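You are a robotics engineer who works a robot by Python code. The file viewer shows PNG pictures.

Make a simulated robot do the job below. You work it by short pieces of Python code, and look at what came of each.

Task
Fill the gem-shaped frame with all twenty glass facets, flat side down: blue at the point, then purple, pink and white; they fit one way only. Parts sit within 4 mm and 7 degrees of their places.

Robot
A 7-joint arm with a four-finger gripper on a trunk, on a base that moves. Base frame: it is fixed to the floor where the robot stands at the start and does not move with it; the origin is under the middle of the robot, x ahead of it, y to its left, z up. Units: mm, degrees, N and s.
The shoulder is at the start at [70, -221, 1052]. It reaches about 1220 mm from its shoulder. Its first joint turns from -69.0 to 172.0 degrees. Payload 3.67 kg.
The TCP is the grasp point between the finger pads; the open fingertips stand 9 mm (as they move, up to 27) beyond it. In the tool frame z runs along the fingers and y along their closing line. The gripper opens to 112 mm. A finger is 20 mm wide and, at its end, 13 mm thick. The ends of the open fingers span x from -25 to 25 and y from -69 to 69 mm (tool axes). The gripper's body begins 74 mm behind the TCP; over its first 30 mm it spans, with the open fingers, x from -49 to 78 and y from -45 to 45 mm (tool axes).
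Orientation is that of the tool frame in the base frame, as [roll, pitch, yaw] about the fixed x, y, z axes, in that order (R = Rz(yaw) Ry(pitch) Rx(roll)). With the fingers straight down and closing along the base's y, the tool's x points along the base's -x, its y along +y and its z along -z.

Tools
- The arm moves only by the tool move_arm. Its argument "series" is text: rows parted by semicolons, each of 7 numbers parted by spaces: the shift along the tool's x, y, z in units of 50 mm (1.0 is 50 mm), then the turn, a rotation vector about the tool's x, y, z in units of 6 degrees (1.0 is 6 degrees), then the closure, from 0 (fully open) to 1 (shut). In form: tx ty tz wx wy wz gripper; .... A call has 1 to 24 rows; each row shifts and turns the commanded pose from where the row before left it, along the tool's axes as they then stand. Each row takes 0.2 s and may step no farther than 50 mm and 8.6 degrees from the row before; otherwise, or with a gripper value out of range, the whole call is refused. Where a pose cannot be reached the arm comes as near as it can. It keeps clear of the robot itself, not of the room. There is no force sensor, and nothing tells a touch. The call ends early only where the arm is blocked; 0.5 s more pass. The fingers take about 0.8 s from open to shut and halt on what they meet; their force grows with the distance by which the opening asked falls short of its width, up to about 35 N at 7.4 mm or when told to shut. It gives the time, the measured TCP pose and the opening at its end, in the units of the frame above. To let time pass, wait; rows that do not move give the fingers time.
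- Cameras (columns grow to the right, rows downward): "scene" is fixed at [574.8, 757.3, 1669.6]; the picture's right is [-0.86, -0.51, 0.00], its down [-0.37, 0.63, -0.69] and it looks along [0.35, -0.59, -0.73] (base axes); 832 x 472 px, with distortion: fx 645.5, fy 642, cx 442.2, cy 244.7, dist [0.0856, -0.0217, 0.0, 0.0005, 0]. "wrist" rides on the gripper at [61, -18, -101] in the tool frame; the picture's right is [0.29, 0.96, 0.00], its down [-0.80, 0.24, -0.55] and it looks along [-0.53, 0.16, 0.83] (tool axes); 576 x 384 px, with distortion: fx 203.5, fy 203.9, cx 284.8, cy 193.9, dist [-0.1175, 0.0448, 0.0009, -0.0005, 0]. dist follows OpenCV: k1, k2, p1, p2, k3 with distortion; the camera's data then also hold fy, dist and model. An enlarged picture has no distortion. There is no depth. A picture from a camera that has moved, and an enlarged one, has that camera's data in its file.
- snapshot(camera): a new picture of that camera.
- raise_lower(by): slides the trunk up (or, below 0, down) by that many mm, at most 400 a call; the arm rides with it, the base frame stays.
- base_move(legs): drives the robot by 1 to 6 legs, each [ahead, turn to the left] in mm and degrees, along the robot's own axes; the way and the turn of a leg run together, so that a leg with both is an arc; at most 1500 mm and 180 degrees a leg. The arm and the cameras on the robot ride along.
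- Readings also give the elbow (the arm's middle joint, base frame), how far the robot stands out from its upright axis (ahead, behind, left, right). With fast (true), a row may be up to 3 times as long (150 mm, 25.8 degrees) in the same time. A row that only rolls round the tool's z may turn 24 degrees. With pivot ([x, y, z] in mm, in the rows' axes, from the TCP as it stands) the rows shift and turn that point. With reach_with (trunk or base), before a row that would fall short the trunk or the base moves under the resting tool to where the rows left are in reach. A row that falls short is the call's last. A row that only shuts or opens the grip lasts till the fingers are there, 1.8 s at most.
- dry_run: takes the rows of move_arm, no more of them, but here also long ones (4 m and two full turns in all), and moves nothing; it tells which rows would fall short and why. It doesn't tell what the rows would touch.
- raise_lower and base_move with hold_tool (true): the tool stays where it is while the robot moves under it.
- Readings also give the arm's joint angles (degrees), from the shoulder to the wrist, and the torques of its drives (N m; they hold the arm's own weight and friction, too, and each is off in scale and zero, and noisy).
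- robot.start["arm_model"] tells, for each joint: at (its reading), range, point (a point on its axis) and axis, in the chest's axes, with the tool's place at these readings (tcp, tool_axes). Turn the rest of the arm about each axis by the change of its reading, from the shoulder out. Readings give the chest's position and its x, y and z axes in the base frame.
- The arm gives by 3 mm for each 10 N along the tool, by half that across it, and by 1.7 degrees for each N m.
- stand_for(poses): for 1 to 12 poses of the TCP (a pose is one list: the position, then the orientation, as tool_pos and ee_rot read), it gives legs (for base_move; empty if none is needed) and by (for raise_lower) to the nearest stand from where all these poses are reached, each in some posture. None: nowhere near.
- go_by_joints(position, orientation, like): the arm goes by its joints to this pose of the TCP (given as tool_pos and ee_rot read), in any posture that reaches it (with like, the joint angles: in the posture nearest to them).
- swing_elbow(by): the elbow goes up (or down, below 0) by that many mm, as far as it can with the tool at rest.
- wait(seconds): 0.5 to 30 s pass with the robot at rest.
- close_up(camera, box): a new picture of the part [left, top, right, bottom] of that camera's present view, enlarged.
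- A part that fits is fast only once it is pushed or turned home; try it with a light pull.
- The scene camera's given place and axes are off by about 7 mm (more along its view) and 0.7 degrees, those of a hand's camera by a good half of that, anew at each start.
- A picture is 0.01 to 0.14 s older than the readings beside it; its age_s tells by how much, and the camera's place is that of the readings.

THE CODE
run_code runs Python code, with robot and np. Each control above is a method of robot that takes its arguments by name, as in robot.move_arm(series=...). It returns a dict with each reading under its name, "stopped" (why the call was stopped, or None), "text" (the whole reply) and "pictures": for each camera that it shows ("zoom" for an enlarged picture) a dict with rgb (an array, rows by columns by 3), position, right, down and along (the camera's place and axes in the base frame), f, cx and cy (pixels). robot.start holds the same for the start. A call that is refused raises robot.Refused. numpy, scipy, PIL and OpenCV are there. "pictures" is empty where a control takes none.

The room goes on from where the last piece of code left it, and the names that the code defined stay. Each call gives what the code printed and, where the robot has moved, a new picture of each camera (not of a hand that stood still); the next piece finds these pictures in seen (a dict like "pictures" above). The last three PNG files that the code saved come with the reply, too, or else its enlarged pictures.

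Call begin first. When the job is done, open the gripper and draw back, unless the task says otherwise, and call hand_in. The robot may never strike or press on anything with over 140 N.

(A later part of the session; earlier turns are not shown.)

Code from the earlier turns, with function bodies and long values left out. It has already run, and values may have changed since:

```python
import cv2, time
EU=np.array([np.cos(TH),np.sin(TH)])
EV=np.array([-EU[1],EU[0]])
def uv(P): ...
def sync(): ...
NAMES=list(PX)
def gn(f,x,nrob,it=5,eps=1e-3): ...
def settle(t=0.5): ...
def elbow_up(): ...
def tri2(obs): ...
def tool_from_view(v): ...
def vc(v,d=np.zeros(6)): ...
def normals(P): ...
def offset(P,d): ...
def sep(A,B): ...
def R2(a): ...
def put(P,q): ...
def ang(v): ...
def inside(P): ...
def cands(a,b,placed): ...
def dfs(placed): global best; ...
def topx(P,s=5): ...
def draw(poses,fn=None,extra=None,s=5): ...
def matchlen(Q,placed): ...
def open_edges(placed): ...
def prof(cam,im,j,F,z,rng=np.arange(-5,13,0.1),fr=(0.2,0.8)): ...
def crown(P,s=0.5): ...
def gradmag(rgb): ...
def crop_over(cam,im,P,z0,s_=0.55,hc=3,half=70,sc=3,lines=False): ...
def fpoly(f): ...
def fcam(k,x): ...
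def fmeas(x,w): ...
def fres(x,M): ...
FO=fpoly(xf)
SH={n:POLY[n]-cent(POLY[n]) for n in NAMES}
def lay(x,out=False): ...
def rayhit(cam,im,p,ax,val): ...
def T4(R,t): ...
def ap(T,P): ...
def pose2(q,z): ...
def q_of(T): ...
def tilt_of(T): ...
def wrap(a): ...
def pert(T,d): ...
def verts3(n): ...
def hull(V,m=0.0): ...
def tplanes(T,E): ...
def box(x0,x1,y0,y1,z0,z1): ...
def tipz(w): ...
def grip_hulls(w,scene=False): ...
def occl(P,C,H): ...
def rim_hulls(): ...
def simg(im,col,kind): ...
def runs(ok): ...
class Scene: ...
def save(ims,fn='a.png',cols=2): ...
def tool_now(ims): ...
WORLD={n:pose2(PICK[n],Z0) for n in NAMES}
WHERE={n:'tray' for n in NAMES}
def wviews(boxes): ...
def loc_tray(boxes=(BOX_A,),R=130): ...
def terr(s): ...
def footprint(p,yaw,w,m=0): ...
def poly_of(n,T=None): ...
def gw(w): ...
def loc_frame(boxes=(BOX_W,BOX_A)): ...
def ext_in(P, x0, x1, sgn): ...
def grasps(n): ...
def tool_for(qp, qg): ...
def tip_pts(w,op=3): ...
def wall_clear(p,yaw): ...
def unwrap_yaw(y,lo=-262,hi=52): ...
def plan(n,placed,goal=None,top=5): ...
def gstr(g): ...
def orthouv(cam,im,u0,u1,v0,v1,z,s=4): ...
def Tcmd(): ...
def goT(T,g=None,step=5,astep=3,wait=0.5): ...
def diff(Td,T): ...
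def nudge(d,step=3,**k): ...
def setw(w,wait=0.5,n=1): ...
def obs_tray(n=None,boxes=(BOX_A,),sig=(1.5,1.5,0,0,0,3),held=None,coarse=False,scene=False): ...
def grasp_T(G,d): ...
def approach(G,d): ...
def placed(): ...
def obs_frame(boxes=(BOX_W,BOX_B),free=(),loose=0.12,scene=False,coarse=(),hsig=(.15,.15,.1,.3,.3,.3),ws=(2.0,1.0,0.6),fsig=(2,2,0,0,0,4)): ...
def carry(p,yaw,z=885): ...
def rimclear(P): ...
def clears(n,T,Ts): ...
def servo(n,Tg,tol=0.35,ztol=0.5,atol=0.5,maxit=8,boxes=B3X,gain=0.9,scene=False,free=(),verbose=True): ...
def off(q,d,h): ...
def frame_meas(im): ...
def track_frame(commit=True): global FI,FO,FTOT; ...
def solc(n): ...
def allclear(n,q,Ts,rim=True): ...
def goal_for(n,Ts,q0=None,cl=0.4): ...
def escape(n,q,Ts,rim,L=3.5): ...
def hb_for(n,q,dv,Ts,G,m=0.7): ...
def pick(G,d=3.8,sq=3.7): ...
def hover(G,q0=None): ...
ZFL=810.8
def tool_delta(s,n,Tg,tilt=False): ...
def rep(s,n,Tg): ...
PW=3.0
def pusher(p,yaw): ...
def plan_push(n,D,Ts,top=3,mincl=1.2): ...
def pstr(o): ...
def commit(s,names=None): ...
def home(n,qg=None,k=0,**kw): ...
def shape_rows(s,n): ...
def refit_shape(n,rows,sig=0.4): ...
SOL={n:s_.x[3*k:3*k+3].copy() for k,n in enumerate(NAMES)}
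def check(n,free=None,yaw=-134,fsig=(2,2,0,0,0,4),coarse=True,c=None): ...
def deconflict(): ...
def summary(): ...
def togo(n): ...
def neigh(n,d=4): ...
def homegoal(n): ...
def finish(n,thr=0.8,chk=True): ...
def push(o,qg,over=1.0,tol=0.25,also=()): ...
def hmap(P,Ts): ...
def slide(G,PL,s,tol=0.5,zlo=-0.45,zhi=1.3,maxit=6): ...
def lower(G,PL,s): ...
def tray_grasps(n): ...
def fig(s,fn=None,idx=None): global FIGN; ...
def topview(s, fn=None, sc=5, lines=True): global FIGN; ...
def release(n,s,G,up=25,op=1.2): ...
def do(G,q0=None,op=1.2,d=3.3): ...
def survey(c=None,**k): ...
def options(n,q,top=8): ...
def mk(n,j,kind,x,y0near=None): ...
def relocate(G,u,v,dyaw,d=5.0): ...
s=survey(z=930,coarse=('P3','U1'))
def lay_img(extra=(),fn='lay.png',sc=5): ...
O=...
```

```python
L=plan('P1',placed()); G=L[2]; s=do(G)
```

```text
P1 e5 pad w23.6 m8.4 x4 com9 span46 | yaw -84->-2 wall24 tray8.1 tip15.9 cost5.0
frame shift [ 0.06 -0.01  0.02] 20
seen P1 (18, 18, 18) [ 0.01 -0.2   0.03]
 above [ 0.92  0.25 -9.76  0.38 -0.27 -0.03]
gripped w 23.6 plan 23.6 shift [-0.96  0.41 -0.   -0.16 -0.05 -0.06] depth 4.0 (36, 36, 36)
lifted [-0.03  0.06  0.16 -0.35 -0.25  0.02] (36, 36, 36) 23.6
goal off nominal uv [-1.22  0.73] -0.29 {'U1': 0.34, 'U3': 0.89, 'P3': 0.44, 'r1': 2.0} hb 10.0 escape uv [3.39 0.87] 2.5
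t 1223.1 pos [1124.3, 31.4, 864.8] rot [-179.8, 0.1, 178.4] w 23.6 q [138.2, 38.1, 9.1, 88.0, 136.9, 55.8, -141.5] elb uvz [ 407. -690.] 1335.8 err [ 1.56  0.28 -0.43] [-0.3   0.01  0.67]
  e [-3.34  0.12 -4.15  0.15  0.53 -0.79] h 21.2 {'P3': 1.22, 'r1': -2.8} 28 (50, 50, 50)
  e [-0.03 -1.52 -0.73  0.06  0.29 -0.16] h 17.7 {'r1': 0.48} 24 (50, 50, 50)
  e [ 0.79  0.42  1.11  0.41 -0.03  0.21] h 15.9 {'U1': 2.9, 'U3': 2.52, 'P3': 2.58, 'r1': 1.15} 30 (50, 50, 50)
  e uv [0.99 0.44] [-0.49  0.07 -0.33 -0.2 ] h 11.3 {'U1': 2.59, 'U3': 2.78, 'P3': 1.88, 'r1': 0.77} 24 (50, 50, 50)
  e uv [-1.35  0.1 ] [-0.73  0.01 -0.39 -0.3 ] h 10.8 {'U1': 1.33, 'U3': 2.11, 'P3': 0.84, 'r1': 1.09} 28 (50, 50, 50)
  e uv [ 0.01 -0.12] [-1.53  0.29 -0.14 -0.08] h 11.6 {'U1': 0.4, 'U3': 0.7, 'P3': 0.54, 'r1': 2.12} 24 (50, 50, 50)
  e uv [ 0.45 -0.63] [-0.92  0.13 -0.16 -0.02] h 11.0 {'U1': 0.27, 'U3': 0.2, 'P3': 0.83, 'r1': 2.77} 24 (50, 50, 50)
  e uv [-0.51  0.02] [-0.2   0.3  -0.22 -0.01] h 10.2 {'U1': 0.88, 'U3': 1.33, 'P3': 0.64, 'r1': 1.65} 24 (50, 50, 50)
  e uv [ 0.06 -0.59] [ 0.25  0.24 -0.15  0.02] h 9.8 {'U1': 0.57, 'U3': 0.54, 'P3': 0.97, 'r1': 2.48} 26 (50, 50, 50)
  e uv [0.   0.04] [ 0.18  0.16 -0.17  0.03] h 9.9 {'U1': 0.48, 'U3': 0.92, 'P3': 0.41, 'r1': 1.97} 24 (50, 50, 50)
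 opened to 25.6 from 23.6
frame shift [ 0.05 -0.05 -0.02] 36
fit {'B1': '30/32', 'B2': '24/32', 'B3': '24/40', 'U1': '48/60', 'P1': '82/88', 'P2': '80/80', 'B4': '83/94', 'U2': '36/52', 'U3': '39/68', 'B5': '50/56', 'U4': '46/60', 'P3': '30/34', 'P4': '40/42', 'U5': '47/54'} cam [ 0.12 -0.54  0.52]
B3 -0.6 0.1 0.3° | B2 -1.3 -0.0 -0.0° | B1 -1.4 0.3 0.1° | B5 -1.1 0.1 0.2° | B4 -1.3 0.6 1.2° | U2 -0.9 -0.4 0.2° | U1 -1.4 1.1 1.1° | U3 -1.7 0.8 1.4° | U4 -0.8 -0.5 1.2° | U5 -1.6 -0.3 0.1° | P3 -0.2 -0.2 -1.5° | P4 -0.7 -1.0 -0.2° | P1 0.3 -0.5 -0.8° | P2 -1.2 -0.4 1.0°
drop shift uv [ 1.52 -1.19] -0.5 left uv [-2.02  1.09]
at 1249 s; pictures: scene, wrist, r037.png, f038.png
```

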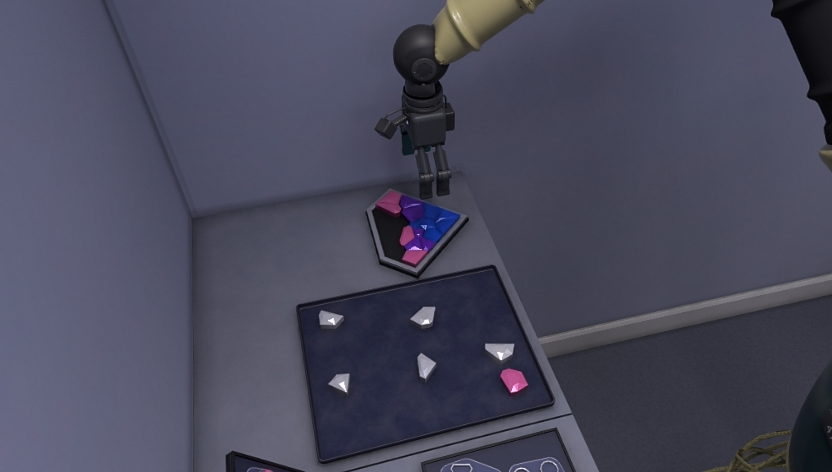

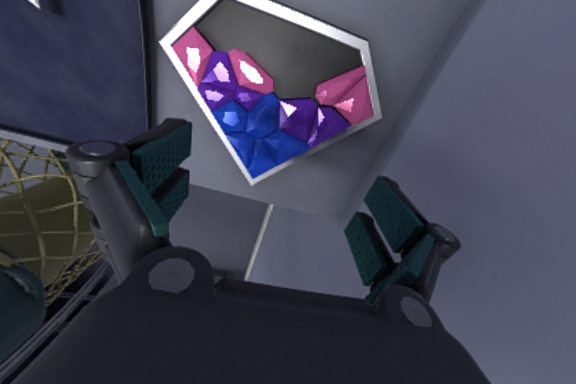

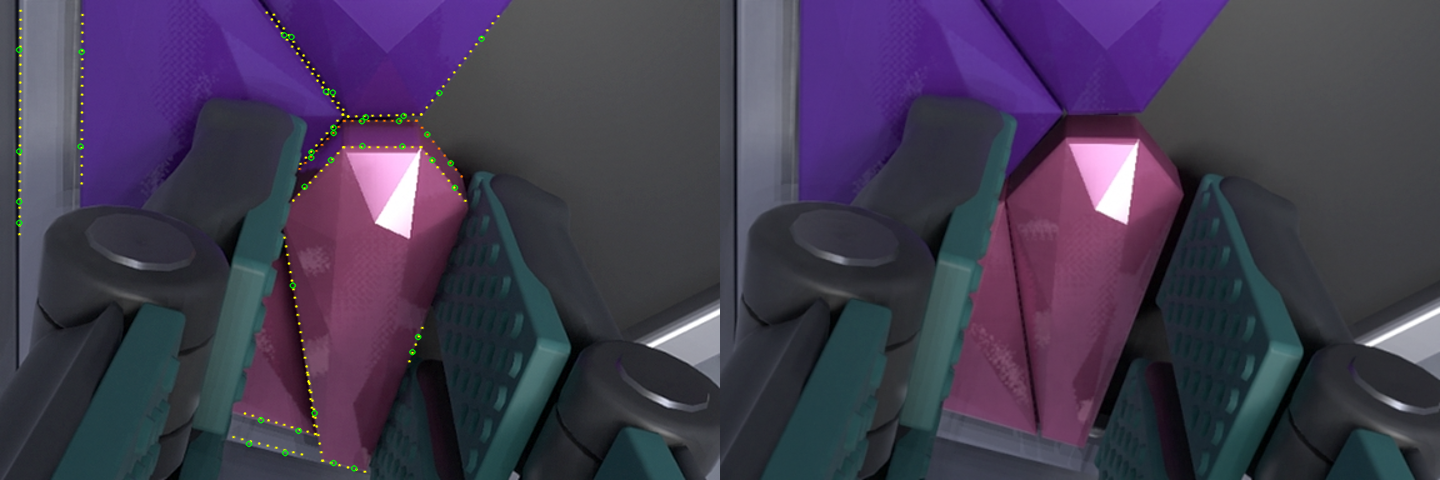

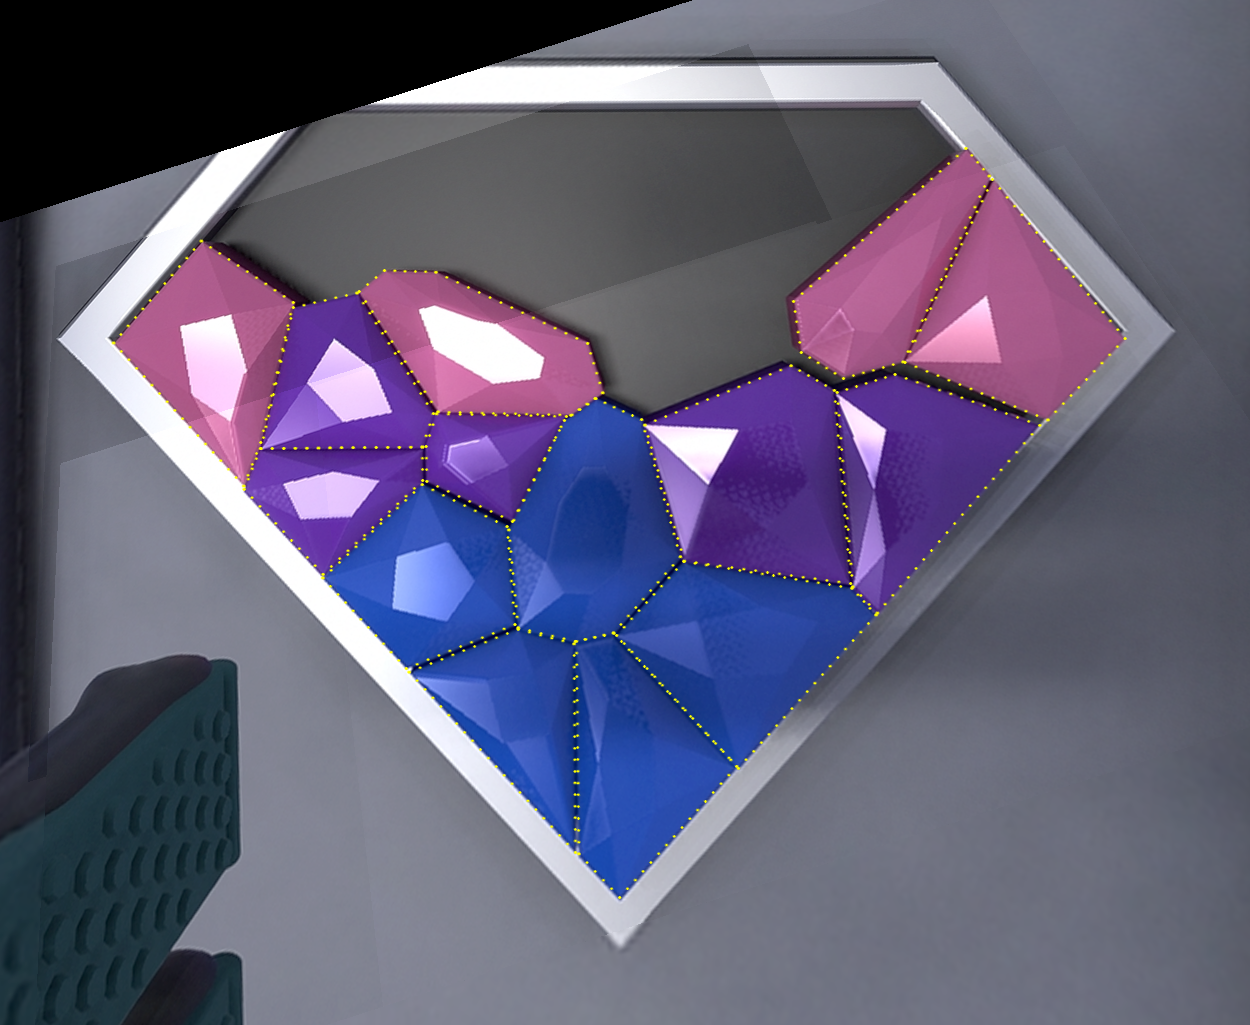

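```python
qg=q_of(WORLD['P1']).copy(); qg[:2]+=-1.6*EU-0.1*EV
print(clears('P1',qg,placed()) if False else '')
L=plan_push('P1',qg[:2]-WORLD['P1'][:2,3],placed(),top=6); [print(pstr(o),uv(o['p'][None])) for o in L]
lay_img([f for o in L[:1] for f in (pusher(o['p'],o['yaw']) if isinstance(pusher(o['p'],o['yaw']),list) else [pusher(o['p'],o['yaw'])])],fn='lay2.png')
```

```text
P1 edge 5 face +x yaw -273 lever -7.5 clear 6.0 L 1.6 ang 38 cost 1.2 [[ 837.18 -763.04]]
P1 edge 5 face +x yaw -273 lever -9.5 clear 6.0 L 1.6 ang 38 cost 1.2 [[ 835.85 -761.54]]
P1 edge 5 face +x yaw -273 lever -10.5 clear 6.0 L 1.6 ang 38 cost 1.2 [[ 834.53 -760.05]]
P1 edge 5 face +x yaw -273 lever -8.5 clear 6.0 L 1.6 ang 38 cost 1.2 [[ 833.2  -758.55]]
P1 edge 5 face +x yaw -273 lever -6.5 clear 6.0 L 1.6 ang 38 cost 1.2 [[ 831.87 -757.06]]
P1 edge 5 face +x yaw -273 lever -4.5 clear 6.0 L 1.6 ang 38 cost 1.2 [[ 830.54 -755.56]]
at 1249 s; pictures: lay2.png
```

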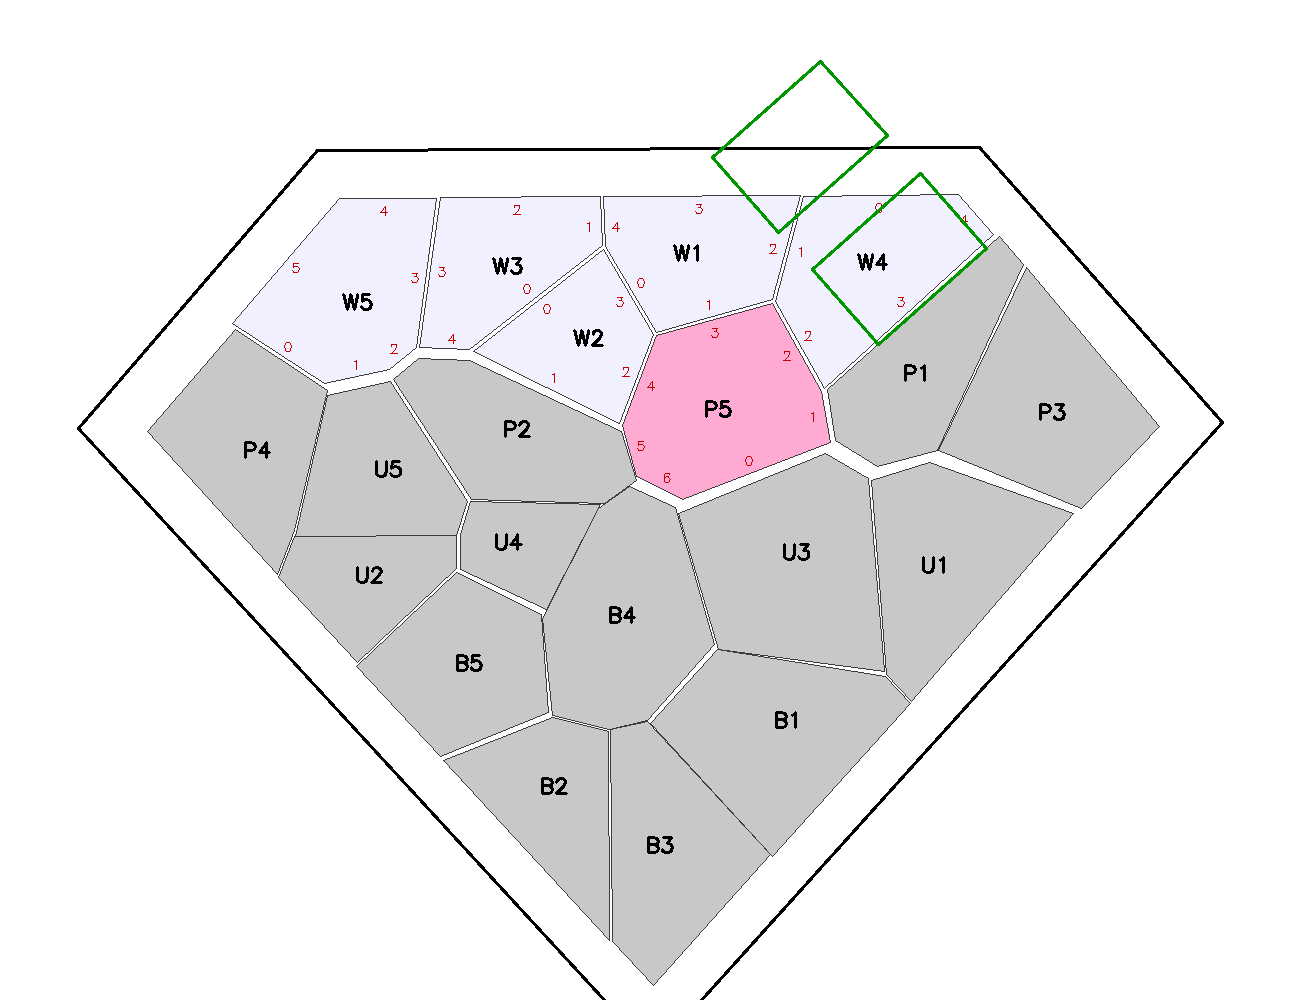

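```python
L=plan_push('P1',qg[:2]-WORLD['P1'][:2,3],placed(),top=12); [print(i,pstr(o),uv(o['p'][None])) for i,o in enumerate(L)]
o=min([o for o in L if o['face']=='+x'],key=lambda o:abs(o['lever'])); print(pstr(o))
s=push(o,qg,over=0.5); s=survey(z=930,coarse=('P1','P3')); topview(s)
```

```text
0 P1 edge 5 face +x yaw -273 lever -7.5 clear 6.0 L 1.6 ang 38 cost 1.2 [[ 837.18 -763.04]]
1 P1 edge 5 face +x yaw -273 lever -9.5 clear 6.0 L 1.6 ang 38 cost 1.2 [[ 835.85 -761.54]]
2 P1 edge 5 face +x yaw -273 lever -10.5 clear 6.0 L 1.6 ang 38 cost 1.2 [[ 834.53 -760.05]]
3 P1 edge 5 face +x yaw -273 lever -8.5 clear 6.0 L 1.6 ang 38 cost 1.2 [[ 833.2  -758.55]]
4 P1 edge 5 face +x yaw -273 lever -6.5 clear 6.0 L 1.6 ang 38 cost 1.2 [[ 831.87 -757.06]]
5 P1 edge 5 face +x yaw -273 lever -4.5 clear 6.0 L 1.6 ang 38 cost 1.2 [[ 830.54 -755.56]]
6 P1 edge 5 face -y yaw -3 lever -4.5 clear 6.0 L 1.6 ang 38 cost 1.5 [[ 839.95 -781.98]]
7 P1 edge 5 face -y yaw -3 lever -6.5 clear 6.0 L 1.6 ang 38 cost 1.5 [[ 838.62 -780.48]]
8 P1 edge 5 face -y yaw -3 lever -8.5 clear 6.0 L 1.6 ang 38 cost 1.5 [[ 837.29 -778.99]]
9 P1 edge 5 face -y yaw -3 lever -10.5 clear 6.0 L 1.6 ang 38 cost 1.5 [[ 835.96 -777.49]]
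10 P1 edge 5 face -y yaw -3 lever -12.5 clear 6.0 L 1.6 ang 38 cost 1.5 [[ 834.64 -775.99]]
11 P1 edge 5 face -y yaw -3 lever -14.5 clear 6.0 L 1.6 ang 38 cost 1.5 [[ 833.31 -774.5 ]]
P1 edge 5 face +x yaw -273 lever -4.5 clear 6.0 L 1.6 ang 38 cost 1.2
  push rem 0.7(h7.4) 1.1(h6.7) 0.5(h7.5)
frame shift [ 0.05 -0.05 -0.02] 36
fit {'B1': '38/40', 'B2': '20/26', 'B3': '24/40', 'U1': '47/50', 'P1': '80/88', 'P2': '78/80', 'B4': '84/98', 'U2': '36/52', 'U3': '52/72', 'B5': '54/60', 'U4': '46/60', 'P3': '22/32', 'P4': '40/42', 'U5': '47/54'} cam [ 1.14 -0.76  0.66]
B3 -0.6 0.1 0.3° | B2 -1.4 -0.2 -0.1° | B1 -1.4 0.3 0.1° | B5 -1.1 0.1 0.2° | B4 -1.3 0.5 1.1° | U2 -0.8 -0.4 0.2° | U1 -1.4 1.1 1.2° | U3 -1.7 0.6 1.2° | U4 -0.8 -0.5 1.1° | U5 -1.5 -0.4 0.1° | P3 -0.3 -0.4 -0.3° | P4 -0.6 -1.0 -0.1° | P1 -0.4 -1.1 -0.3° | P2 -1.2 -0.5 1.0°
at 1278 s; pictures: scene, wrist, f039.png
```

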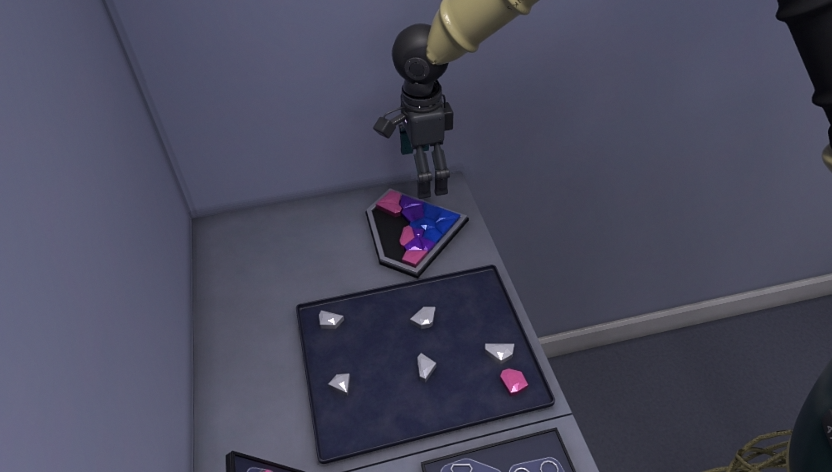

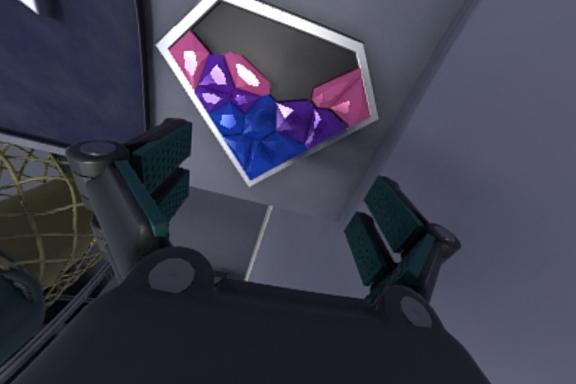

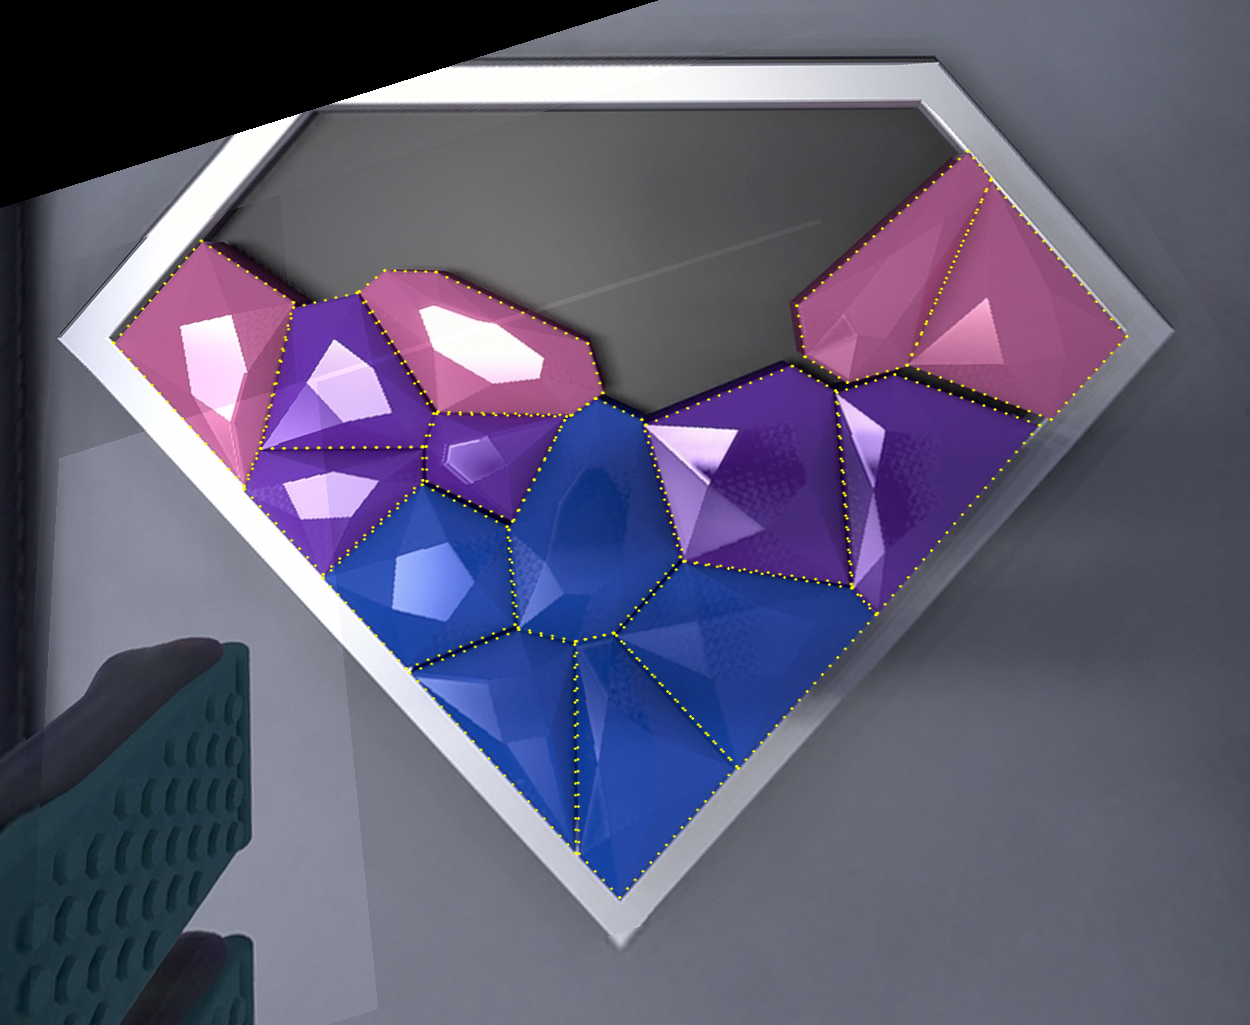

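```python
L=plan('P5',placed()); [print(gstr(g)) for g in L]; G=[g for g in L if abs(g['y1']+24)<5][0]; s=do(G)
```

```text
P5 e0 pad w32.4 m6.8 x-2 com7 span32 | yaw -34->-204 wall34 tray5.1 tip15.9 cost5.0
P5 e0 pad w32.4 m6.8 x2 com7 span32 | yaw -214->-24 wall69 tray5.1 tip15.9 cost5.0
P5 e0 pad w32.4 m6.8 x-4 com7 span32 | yaw -34->-204 wall32 tray4.7 tip15.9 cost5.2
P5 e0 pad w32.4 m6.8 x4 com7 span32 | yaw -214->-24 wall67 tray4.7 tip15.9 cost5.2
P5 e0 pad w32.4 m6.8 x-6 com7 span32 | yaw -34->-204 wall30 tray4.4 tip15.9 cost5.5
P5 e0 pad w32.4 m6.8 x2 com7 span32 | yaw -214->-24 wall69 tray5.1 tip15.9 cost5.0
frame shift [-0.15  0.14  0.02] 35
seen P5 (20, 20, 20) [0.05 0.08 0.07]
 above [  0.2    0.21 -10.4    0.06   0.07   0.18]
gripped w 32.0 plan 32.4 shift [-0.12 -0.35 -0.04  0.06  0.11  0.1 ] depth 3.1 (36, 36, 36)
lifted [ 0.04 -0.05 -0.01 -0.1  -0.17  0.13] (36, 36, 36) 32.0
goal off nominal uv [-1.47 -0.38] 0.69 {'P1': 1.37, 'P2': 0.33, 'B4': 0.99, 'U3': 0.49} hb 9.1 escape uv [3.49 0.27] 1.07
t 1312.4 pos [1091.2, 58.2, 864.5] rot [-179.7, 0.1, 157.5] w 32.6 q [140.4, 33.9, 6.3, 93.2, 140.2, 51.9, -118.8] elb uvz [ 418. -663.] 1362.7 err [3.36 2.89 0.14] [-0.32  0.02  0.66]
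  e [-2.47 -2.9  -3.02  0.24  0.07 -0.86] h 20.0 {'P1': 0.57, 'P2': 1.92} 22 (47, 48, 50)
  e [-2.01 -0.36  0.31  0.2  -0.15  0.11] h 16.7 {'P1': -0.36, 'P2': 2.54} 22 (43, 44, 50)
  e [ 0.47 -0.1  -1.26  0.14  0.08 -0.04] h 18.3 {'P1': 1.48, 'P2': 0.49} 24 (43, 44, 50)
  e uv [-0.2  -0.06] [-0.46  0.02 -0.01  0.12] h 10.4 {'P1': 1.09, 'P2': 0.93} 22 (42, 44, 50)
  e uv [-0.83 -0.68] [-1.25 -0.01  0.    0.22] h 10.4 {'P1': 1.94, 'P2': 0.05, 'B4': 1.41, 'U3': 1.5} 22 (38, 38, 44)
  e uv [-0.49  0.79] [-0.21 -0.05 -0.04 -0.36] h 9.4 {'P1': 0.42, 'P2': 1.46, 'B4': 1.72, 'U3': 0.78} 20 (42, 44, 50)
  e uv [-0.89  0.38] [-0.5  -0.08 -0.08  0.14] h 9.6 {'P1': 0.86, 'P2': 1.12, 'B4': 1.92, 'U3': 1.2} 22 (42, 44, 50)
  e uv [ 0.94 -0.4 ] [ 0.08 -0.03  0.1   0.25] h 9.1 {'P1': 1.94, 'P2': -0.17, 'B4': -0.06, 'U3': -0.18} 21 (36, 36, 38)
  e uv [ 1.   -0.39] [-0.39 -0.04  0.02  0.22] h 9.5 {'P1': 1.95, 'P2': -0.18, 'B4': -0.09, 'U3': -0.23} 21 (34, 34, 38)
  e uv [-0.47  0.57] [-0.07 -0.12 -0.12 -0.38] h 9.2 {'P1': 0.64, 'P2': 1.4, 'B4': 1.57, 'U3': 0.92} 20 (42, 44, 50)
  e uv [ 0.77 -0.13] [-1.05 -0.16 -0.13  0.13] h 10.2 {'P1': 1.65, 'P2': 0.37, 'B4': 0.2, 'U3': -0.08} 20 (39, 44, 50)
 opened to 33.8 from 32.6
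frame shift [ 0.19 -0.18 -0.04] 36
fit {'B1': '34/36', 'B2': '18/26', 'B3': '24/40', 'U1': '50/52', 'P1': '72/84', 'P2': '71/74', 'B4': '79/88', 'U2': '36/52', 'U3': '46/70', 'B5': '44/50', 'U4': '46/60', 'P3': '27/34', 'P4': '38/40', 'U5': '47/54', 'P5': '75/84'} cam [ 2.01 -1.11  0.62]
B3 -0.6 -0.0 0.0° | B2 -1.3 -0.2 0.0° | B1 -1.4 0.2 -0.0° | B5 -1.0 0.1 -0.2° | B4 -1.3 0.4 1.0° | U2 -0.8 -0.5 0.3° | U1 -1.4 0.7 0.7° | U3 -1.9 0.2 0.5° | U4 -1.0 -0.4 0.6° | U5 -1.5 -0.4 0.2° | P3 -0.1 -0.8 -0.0° | P4 -0.5 -1.1 -0.1° | P1 -0.5 -1.3 -0.1° | P5 -1.4 0.6 4.1° | P2 -1.3 0.3 -0.0°
drop shift uv [0.79 0.62] 3.5 left uv [-0.19 -0.48]
at 1341 s; pictures: scene, wrist, r039.png, f040.png
```

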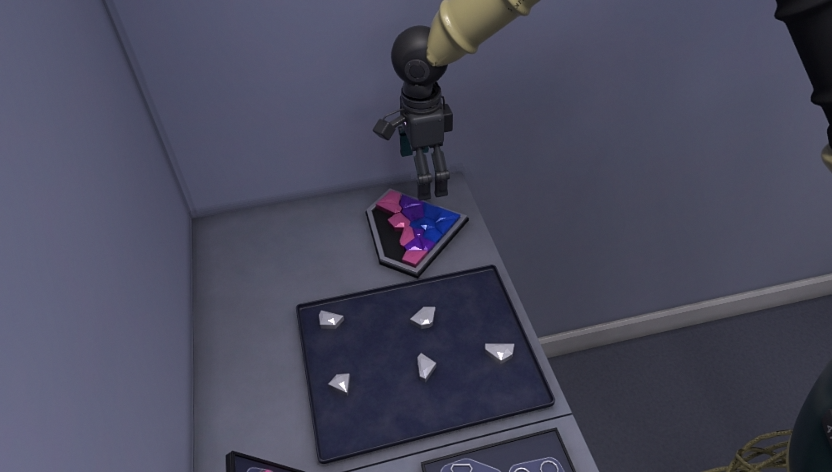

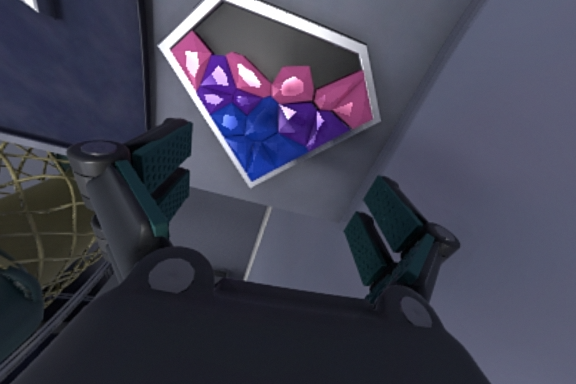

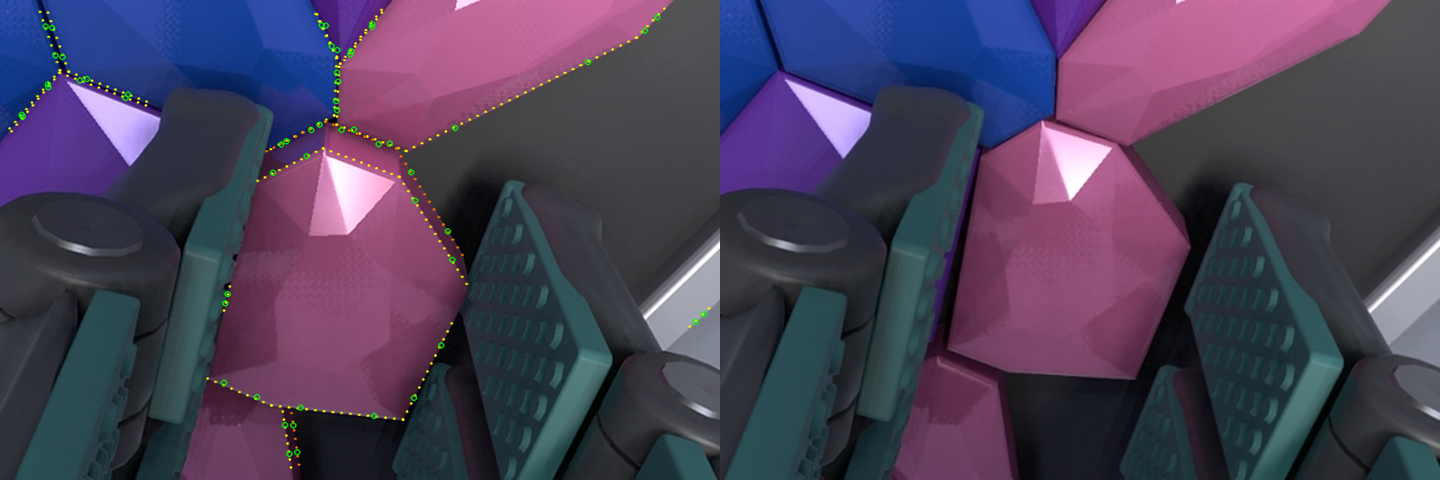

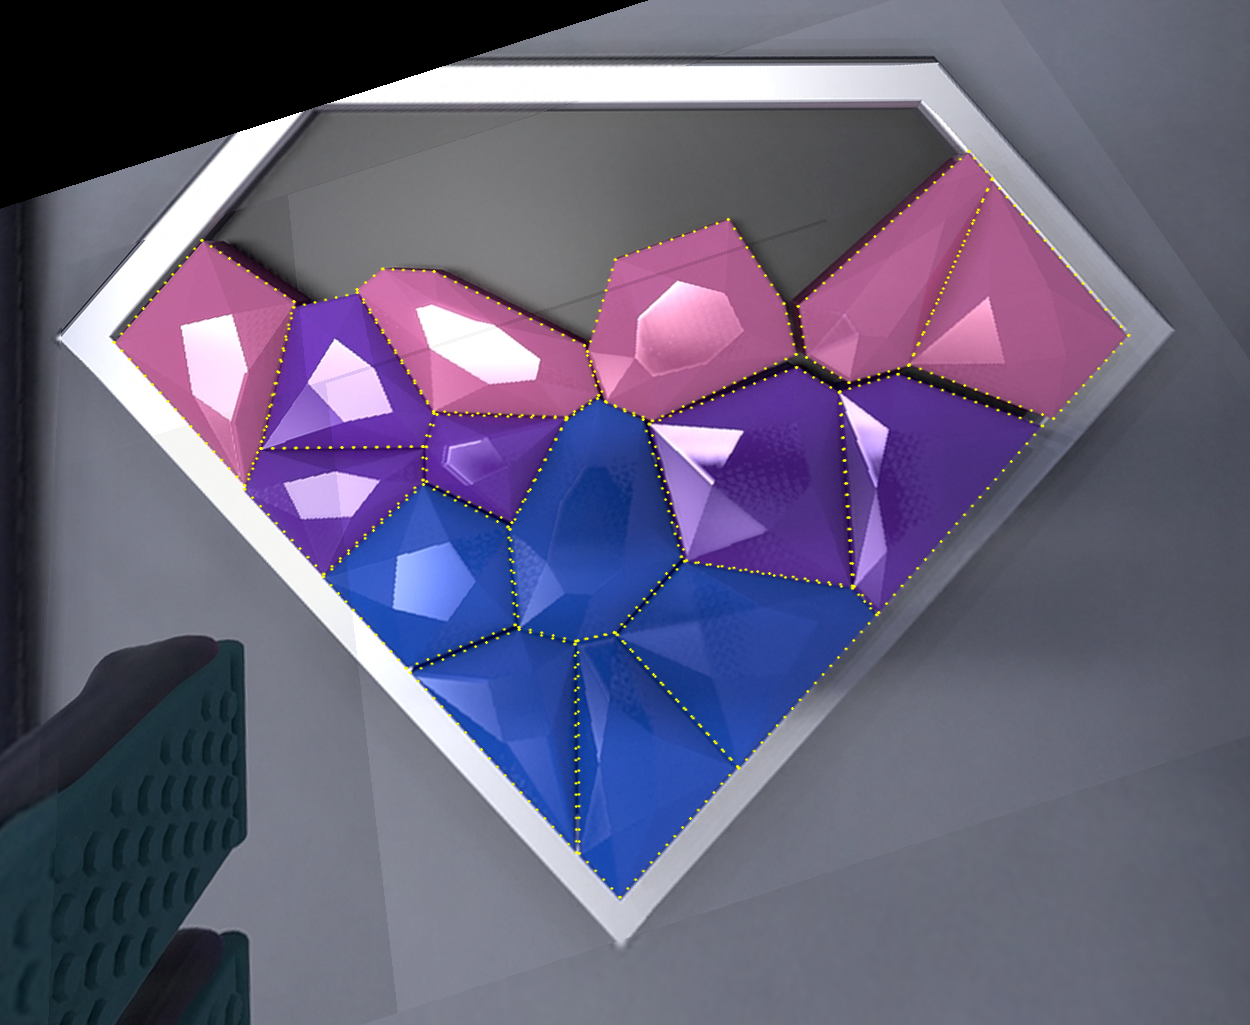

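```python
import dis,io
b=io.StringIO(); dis.dis(push,file=b); t=b.getvalue()
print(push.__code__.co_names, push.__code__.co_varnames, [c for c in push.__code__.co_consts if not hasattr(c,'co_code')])
import re
lines=[l for l in t.splitlines() if l.strip()]
out=[]
for l in lines:
    m=re.search(r'([A-Z_]{4,})\s*(\d+)?\s*(\((.*)\))?',l)
    if m and m.group(1) not in ('PRECALL','RESUME','PUSH_NULL','CACHE','EXTENDED_ARG'): out.append((m.group(4) or m.group(1)) if not m.group(1).startswith('STORE') else '=>'+str(m.group(4))+';\n')
print(' '.join(out)[:5000])
```

```text
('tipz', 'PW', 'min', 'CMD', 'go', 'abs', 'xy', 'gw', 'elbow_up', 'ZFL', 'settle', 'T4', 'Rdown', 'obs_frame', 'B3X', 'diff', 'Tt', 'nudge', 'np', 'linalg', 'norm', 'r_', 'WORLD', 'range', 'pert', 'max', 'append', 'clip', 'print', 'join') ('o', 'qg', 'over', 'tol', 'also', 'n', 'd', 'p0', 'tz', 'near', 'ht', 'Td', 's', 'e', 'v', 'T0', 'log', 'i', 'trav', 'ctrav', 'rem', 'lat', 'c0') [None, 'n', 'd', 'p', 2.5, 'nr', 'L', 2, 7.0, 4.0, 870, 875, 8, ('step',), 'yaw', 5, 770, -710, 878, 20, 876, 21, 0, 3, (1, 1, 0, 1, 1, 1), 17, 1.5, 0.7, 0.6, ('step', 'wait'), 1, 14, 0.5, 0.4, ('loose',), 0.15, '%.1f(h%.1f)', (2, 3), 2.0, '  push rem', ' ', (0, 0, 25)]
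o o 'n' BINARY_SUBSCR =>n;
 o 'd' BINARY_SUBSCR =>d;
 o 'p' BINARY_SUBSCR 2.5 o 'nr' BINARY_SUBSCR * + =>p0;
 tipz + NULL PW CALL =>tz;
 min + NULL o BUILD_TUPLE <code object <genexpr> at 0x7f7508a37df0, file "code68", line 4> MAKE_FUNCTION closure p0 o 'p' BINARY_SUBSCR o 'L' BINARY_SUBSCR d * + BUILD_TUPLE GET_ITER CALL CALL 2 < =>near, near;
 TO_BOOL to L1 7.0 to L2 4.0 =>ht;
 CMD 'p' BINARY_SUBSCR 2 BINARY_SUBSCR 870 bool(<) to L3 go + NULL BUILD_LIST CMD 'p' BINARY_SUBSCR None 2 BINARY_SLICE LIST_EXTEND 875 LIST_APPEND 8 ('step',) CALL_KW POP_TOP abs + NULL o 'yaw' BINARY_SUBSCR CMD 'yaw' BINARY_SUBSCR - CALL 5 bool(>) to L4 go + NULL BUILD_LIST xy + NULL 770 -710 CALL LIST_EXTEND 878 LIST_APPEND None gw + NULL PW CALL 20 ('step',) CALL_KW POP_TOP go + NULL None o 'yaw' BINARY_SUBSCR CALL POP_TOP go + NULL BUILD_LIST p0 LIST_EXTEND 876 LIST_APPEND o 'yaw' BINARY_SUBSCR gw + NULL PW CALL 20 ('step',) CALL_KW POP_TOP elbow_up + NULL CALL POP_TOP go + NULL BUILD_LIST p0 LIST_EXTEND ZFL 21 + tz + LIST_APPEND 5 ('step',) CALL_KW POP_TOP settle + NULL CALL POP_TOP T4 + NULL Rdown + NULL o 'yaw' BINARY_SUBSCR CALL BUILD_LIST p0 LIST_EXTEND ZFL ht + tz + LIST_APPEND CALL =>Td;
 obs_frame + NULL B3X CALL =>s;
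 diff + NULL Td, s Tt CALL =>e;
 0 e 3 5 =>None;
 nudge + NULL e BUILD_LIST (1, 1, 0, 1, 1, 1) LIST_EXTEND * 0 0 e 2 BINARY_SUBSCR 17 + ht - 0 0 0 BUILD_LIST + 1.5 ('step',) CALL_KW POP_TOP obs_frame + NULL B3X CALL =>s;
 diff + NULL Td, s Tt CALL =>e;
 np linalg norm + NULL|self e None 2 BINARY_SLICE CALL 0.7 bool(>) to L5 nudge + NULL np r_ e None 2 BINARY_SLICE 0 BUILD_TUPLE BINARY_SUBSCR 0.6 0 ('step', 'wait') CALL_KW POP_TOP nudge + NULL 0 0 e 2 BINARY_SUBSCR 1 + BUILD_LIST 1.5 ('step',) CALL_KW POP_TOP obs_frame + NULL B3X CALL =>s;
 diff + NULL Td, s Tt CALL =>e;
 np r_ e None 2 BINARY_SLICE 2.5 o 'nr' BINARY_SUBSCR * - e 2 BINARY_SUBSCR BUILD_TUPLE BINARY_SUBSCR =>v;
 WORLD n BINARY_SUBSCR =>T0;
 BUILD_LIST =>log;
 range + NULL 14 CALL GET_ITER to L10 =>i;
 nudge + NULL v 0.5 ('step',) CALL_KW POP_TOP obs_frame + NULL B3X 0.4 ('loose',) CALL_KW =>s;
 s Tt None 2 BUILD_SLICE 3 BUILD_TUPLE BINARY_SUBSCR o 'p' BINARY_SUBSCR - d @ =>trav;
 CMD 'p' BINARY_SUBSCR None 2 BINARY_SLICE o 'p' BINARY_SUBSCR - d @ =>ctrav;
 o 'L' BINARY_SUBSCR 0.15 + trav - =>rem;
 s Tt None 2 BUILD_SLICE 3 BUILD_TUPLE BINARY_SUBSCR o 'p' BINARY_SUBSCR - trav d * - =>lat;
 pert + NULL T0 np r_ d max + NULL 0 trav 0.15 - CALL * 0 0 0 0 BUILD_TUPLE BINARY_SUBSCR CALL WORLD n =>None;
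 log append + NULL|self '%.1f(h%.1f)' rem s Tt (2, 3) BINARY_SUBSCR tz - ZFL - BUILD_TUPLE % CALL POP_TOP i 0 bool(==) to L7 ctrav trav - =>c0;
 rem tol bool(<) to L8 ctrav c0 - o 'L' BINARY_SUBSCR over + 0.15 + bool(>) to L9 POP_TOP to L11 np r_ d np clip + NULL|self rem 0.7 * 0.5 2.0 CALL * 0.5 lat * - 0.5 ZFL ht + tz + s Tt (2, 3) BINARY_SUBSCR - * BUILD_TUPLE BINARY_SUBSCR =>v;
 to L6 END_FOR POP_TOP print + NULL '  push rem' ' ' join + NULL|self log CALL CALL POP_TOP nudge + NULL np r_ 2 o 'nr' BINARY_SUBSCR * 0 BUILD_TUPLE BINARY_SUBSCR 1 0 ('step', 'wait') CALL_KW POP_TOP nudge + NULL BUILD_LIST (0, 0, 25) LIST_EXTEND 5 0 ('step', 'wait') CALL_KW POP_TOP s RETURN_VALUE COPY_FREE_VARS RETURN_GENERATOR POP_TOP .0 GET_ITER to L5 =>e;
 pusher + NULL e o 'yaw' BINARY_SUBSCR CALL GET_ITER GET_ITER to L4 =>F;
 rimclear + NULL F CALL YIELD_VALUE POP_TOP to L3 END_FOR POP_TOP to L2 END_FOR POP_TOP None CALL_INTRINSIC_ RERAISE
at 1341 s; pictures: none, as the robot has not moved
```

```python
def face_opts(n,j,qg,top=60):
    T0=WORLD[n].copy(); Pg=put(SH[n],qg); P0=poly_of(n); nr=normals(Pg)[j]
    if nr@(Pg[j]-Pg.mean(0))<0: nr=-nr
    L=((P0-Pg[j])@nr).max()
    WORLD[n]=pose2(np.r_[qg[:2]+nr*L,qg[2]],ZFL)
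    try: O=plan_push(n,-nr*L,placed(),top=top)
    finally: WORLD[n]=T0
    return [o for o in O if o['j']==j]
qg=goal_for('P5',{m:T for m,T in placed().items() if m!='P5'},cl=0.15); print(uv((qg[:2]-SOL['P5'][:2])[None]),qg[2]-SOL['P5'][2])
O=face_opts('P5',3,qg); [print(i,pstr(o)) for i,o in enumerate(O[:14])]
print(PW)
```

```text
[[-1.63  0.15]] 0.0
0 P5 edge 3 face -y yaw -29 lever -5.0 clear 6.0 L 1.3 ang 0 cost -1.6
1 P5 edge 3 face -y yaw -29 lever -7.0 clear 6.0 L 1.3 ang 0 cost -1.6
2 P5 edge 3 face -y yaw -29 lever -9.0 clear 6.0 L 1.3 ang 0 cost -1.6
3 P5 edge 3 face -y yaw -29 lever -7.0 clear 6.0 L 1.3 ang 0 cost -1.6
4 P5 edge 3 face -y yaw -29 lever -5.0 clear 6.0 L 1.3 ang 0 cost -1.6
5 P5 edge 3 face -y yaw -29 lever -9.0 clear 6.0 L 1.3 ang 0 cost -1.6
6 P5 edge 3 face -y yaw -29 lever -9.0 clear 6.0 L 1.3 ang 0 cost -1.6
7 P5 edge 3 face -y yaw -29 lever -9.0 clear 6.0 L 1.3 ang 0 cost -1.6
8 P5 edge 3 face -y yaw -29 lever -9.0 clear 6.0 L 1.3 ang 0 cost -1.6
9 P5 edge 3 face -y yaw -29 lever -9.0 clear 6.0 L 1.3 ang 0 cost -1.6
10 P5 edge 3 face -y yaw -29 lever -9.0 clear 6.0 L 1.3 ang 0 cost -1.6
11 P5 edge 3 face -y yaw -29 lever -3.0 clear 5.7 L 1.3 ang 0 cost -1.6
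12 P5 edge 3 face +y yaw -209 lever -5.0 clear 6.0 L 1.3 ang 0 cost -1.5
13 P5 edge 3 face +y yaw -209 lever -7.0 clear 6.0 L 1.3 ang 0 cost -1.5
3.0
at 1341 s; pictures: none, as the robot has not moved
```

```python
for i,o in enumerate(O[:12]): print(i,uv(o['p'][None]),o['lever'])
lay_img(list(pusher(O[11]['p'],O[11]['yaw']))+list(pusher(O[0]['p'],O[0]['yaw'])),fn='lay3.png')
```

```text
0 [[ 831.68 -747.13]] -4.9925820501196085
1 [[ 831.15 -745.2 ]] -6.9925820501196085
2 [[ 830.61 -743.28]] -8.974843623660036
3 [[ 830.08 -741.35]] -7.0074179498803915
4 [[ 829.55 -739.42]] -5.0074179498803915
5 [[ 829.01 -737.49]] -8.974843623660036
6 [[ 828.48 -735.57]] -8.974843623660036
7 [[ 827.95 -733.64]] -8.974843623660036
8 [[ 827.41 -731.71]] -8.974843623660036
9 [[ 826.88 -729.78]] -8.974843623660036
10 [[ 826.34 -727.86]] -8.974843623660036
11 [[ 832.21 -749.06]] -2.9925820501196085
at 1341 s; pictures: lay3.png
```

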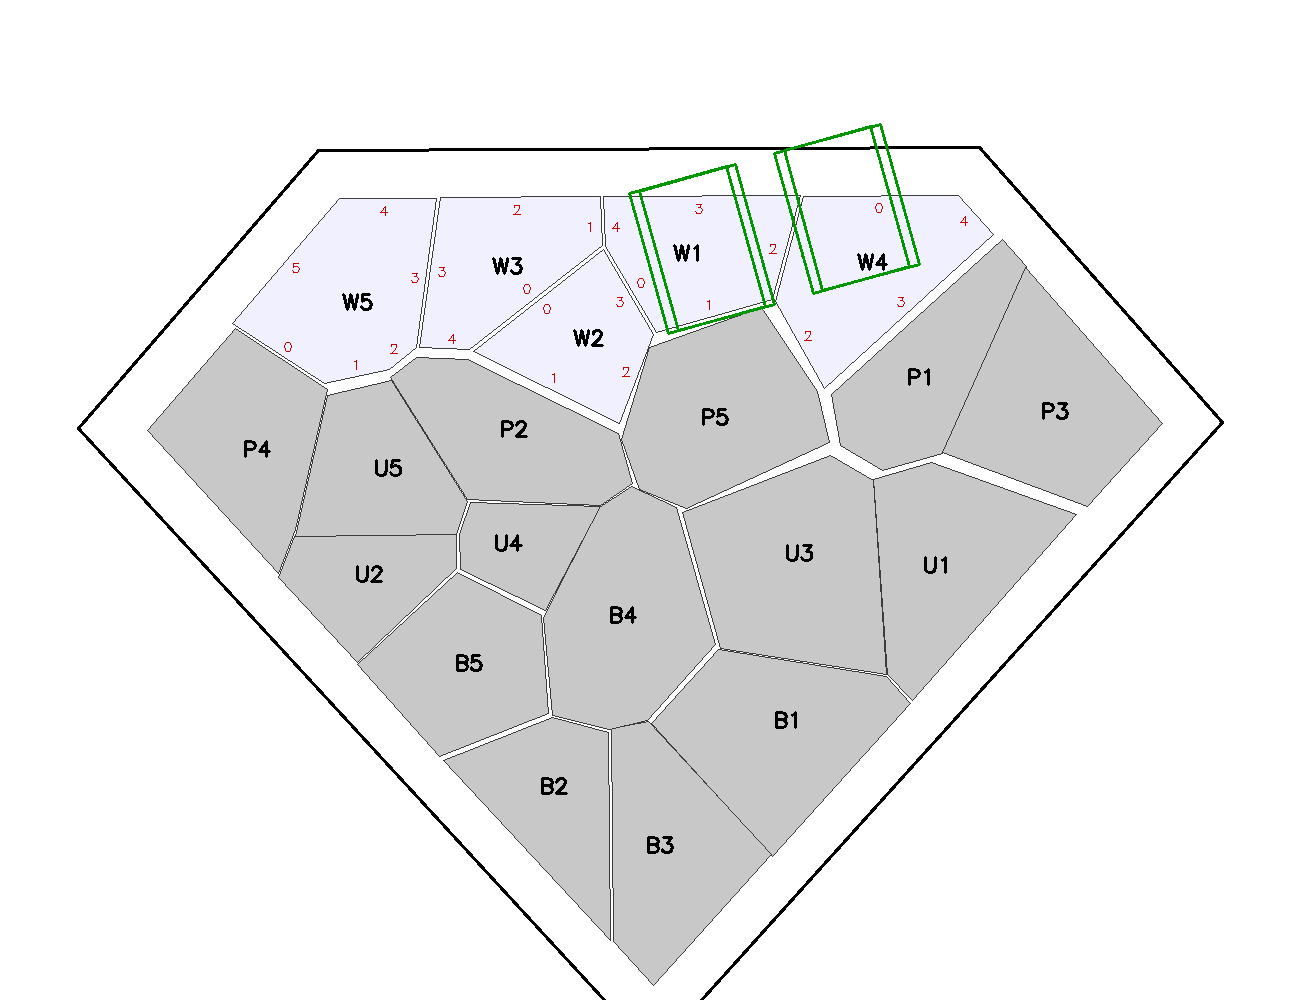

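```python
o=dict(O[11]); t=(O[11]['p']-O[0]['p']); t/=np.linalg.norm(t); o['p']=o['p']+3*t; o['L']=o['L']+0.2
print([sep(f,poly_of('P1')) for f in pusher(o['p']+o['d']*o['L'],o['yaw'])])
s=push(o,qg,over=0.6); s=survey(z=930,coarse=('P5',)); topview(s)
```

```text
[np.float64(18.33910500916575), np.float64(4.8225653216347695)]
  push rem 1.9(h7.4) -0.1(h7.5)
frame shift [-0.01  0.01  0.01] 36
fit {'B1': '31/32', 'B2': '16/26', 'B3': '24/40', 'U1': '44/46', 'P1': '66/84', 'P2': '72/74', 'B4': '76/88', 'U2': '36/52', 'U3': '42/56', 'B5': '40/46', 'U4': '46/60', 'P3': '28/34', 'P4': '37/40', 'U5': '48/54', 'P5': '80/84'} cam [ 2.15 -0.33  0.59]
B3 -0.6 -0.0 0.1° | B2 -1.3 -0.2 0.1° | B1 -1.4 0.2 -0.0° | B5 -1.0 0.1 -0.1° | B4 -1.3 0.4 1.0° | U2 -0.8 -0.4 0.3° | U1 -1.4 0.7 0.5° | U3 -1.9 0.2 0.6° | U4 -1.0 -0.4 0.7° | U5 -1.6 -0.4 0.2° | P3 -0.2 -0.7 0.0° | P4 -0.6 -1.0 -0.1° | P1 -0.4 -1.2 -0.2° | P5 -2.2 -0.0 1.1° | P2 -1.3 0.3 -0.0°
at 1369 s; pictures: scene, wrist, f041.png
```

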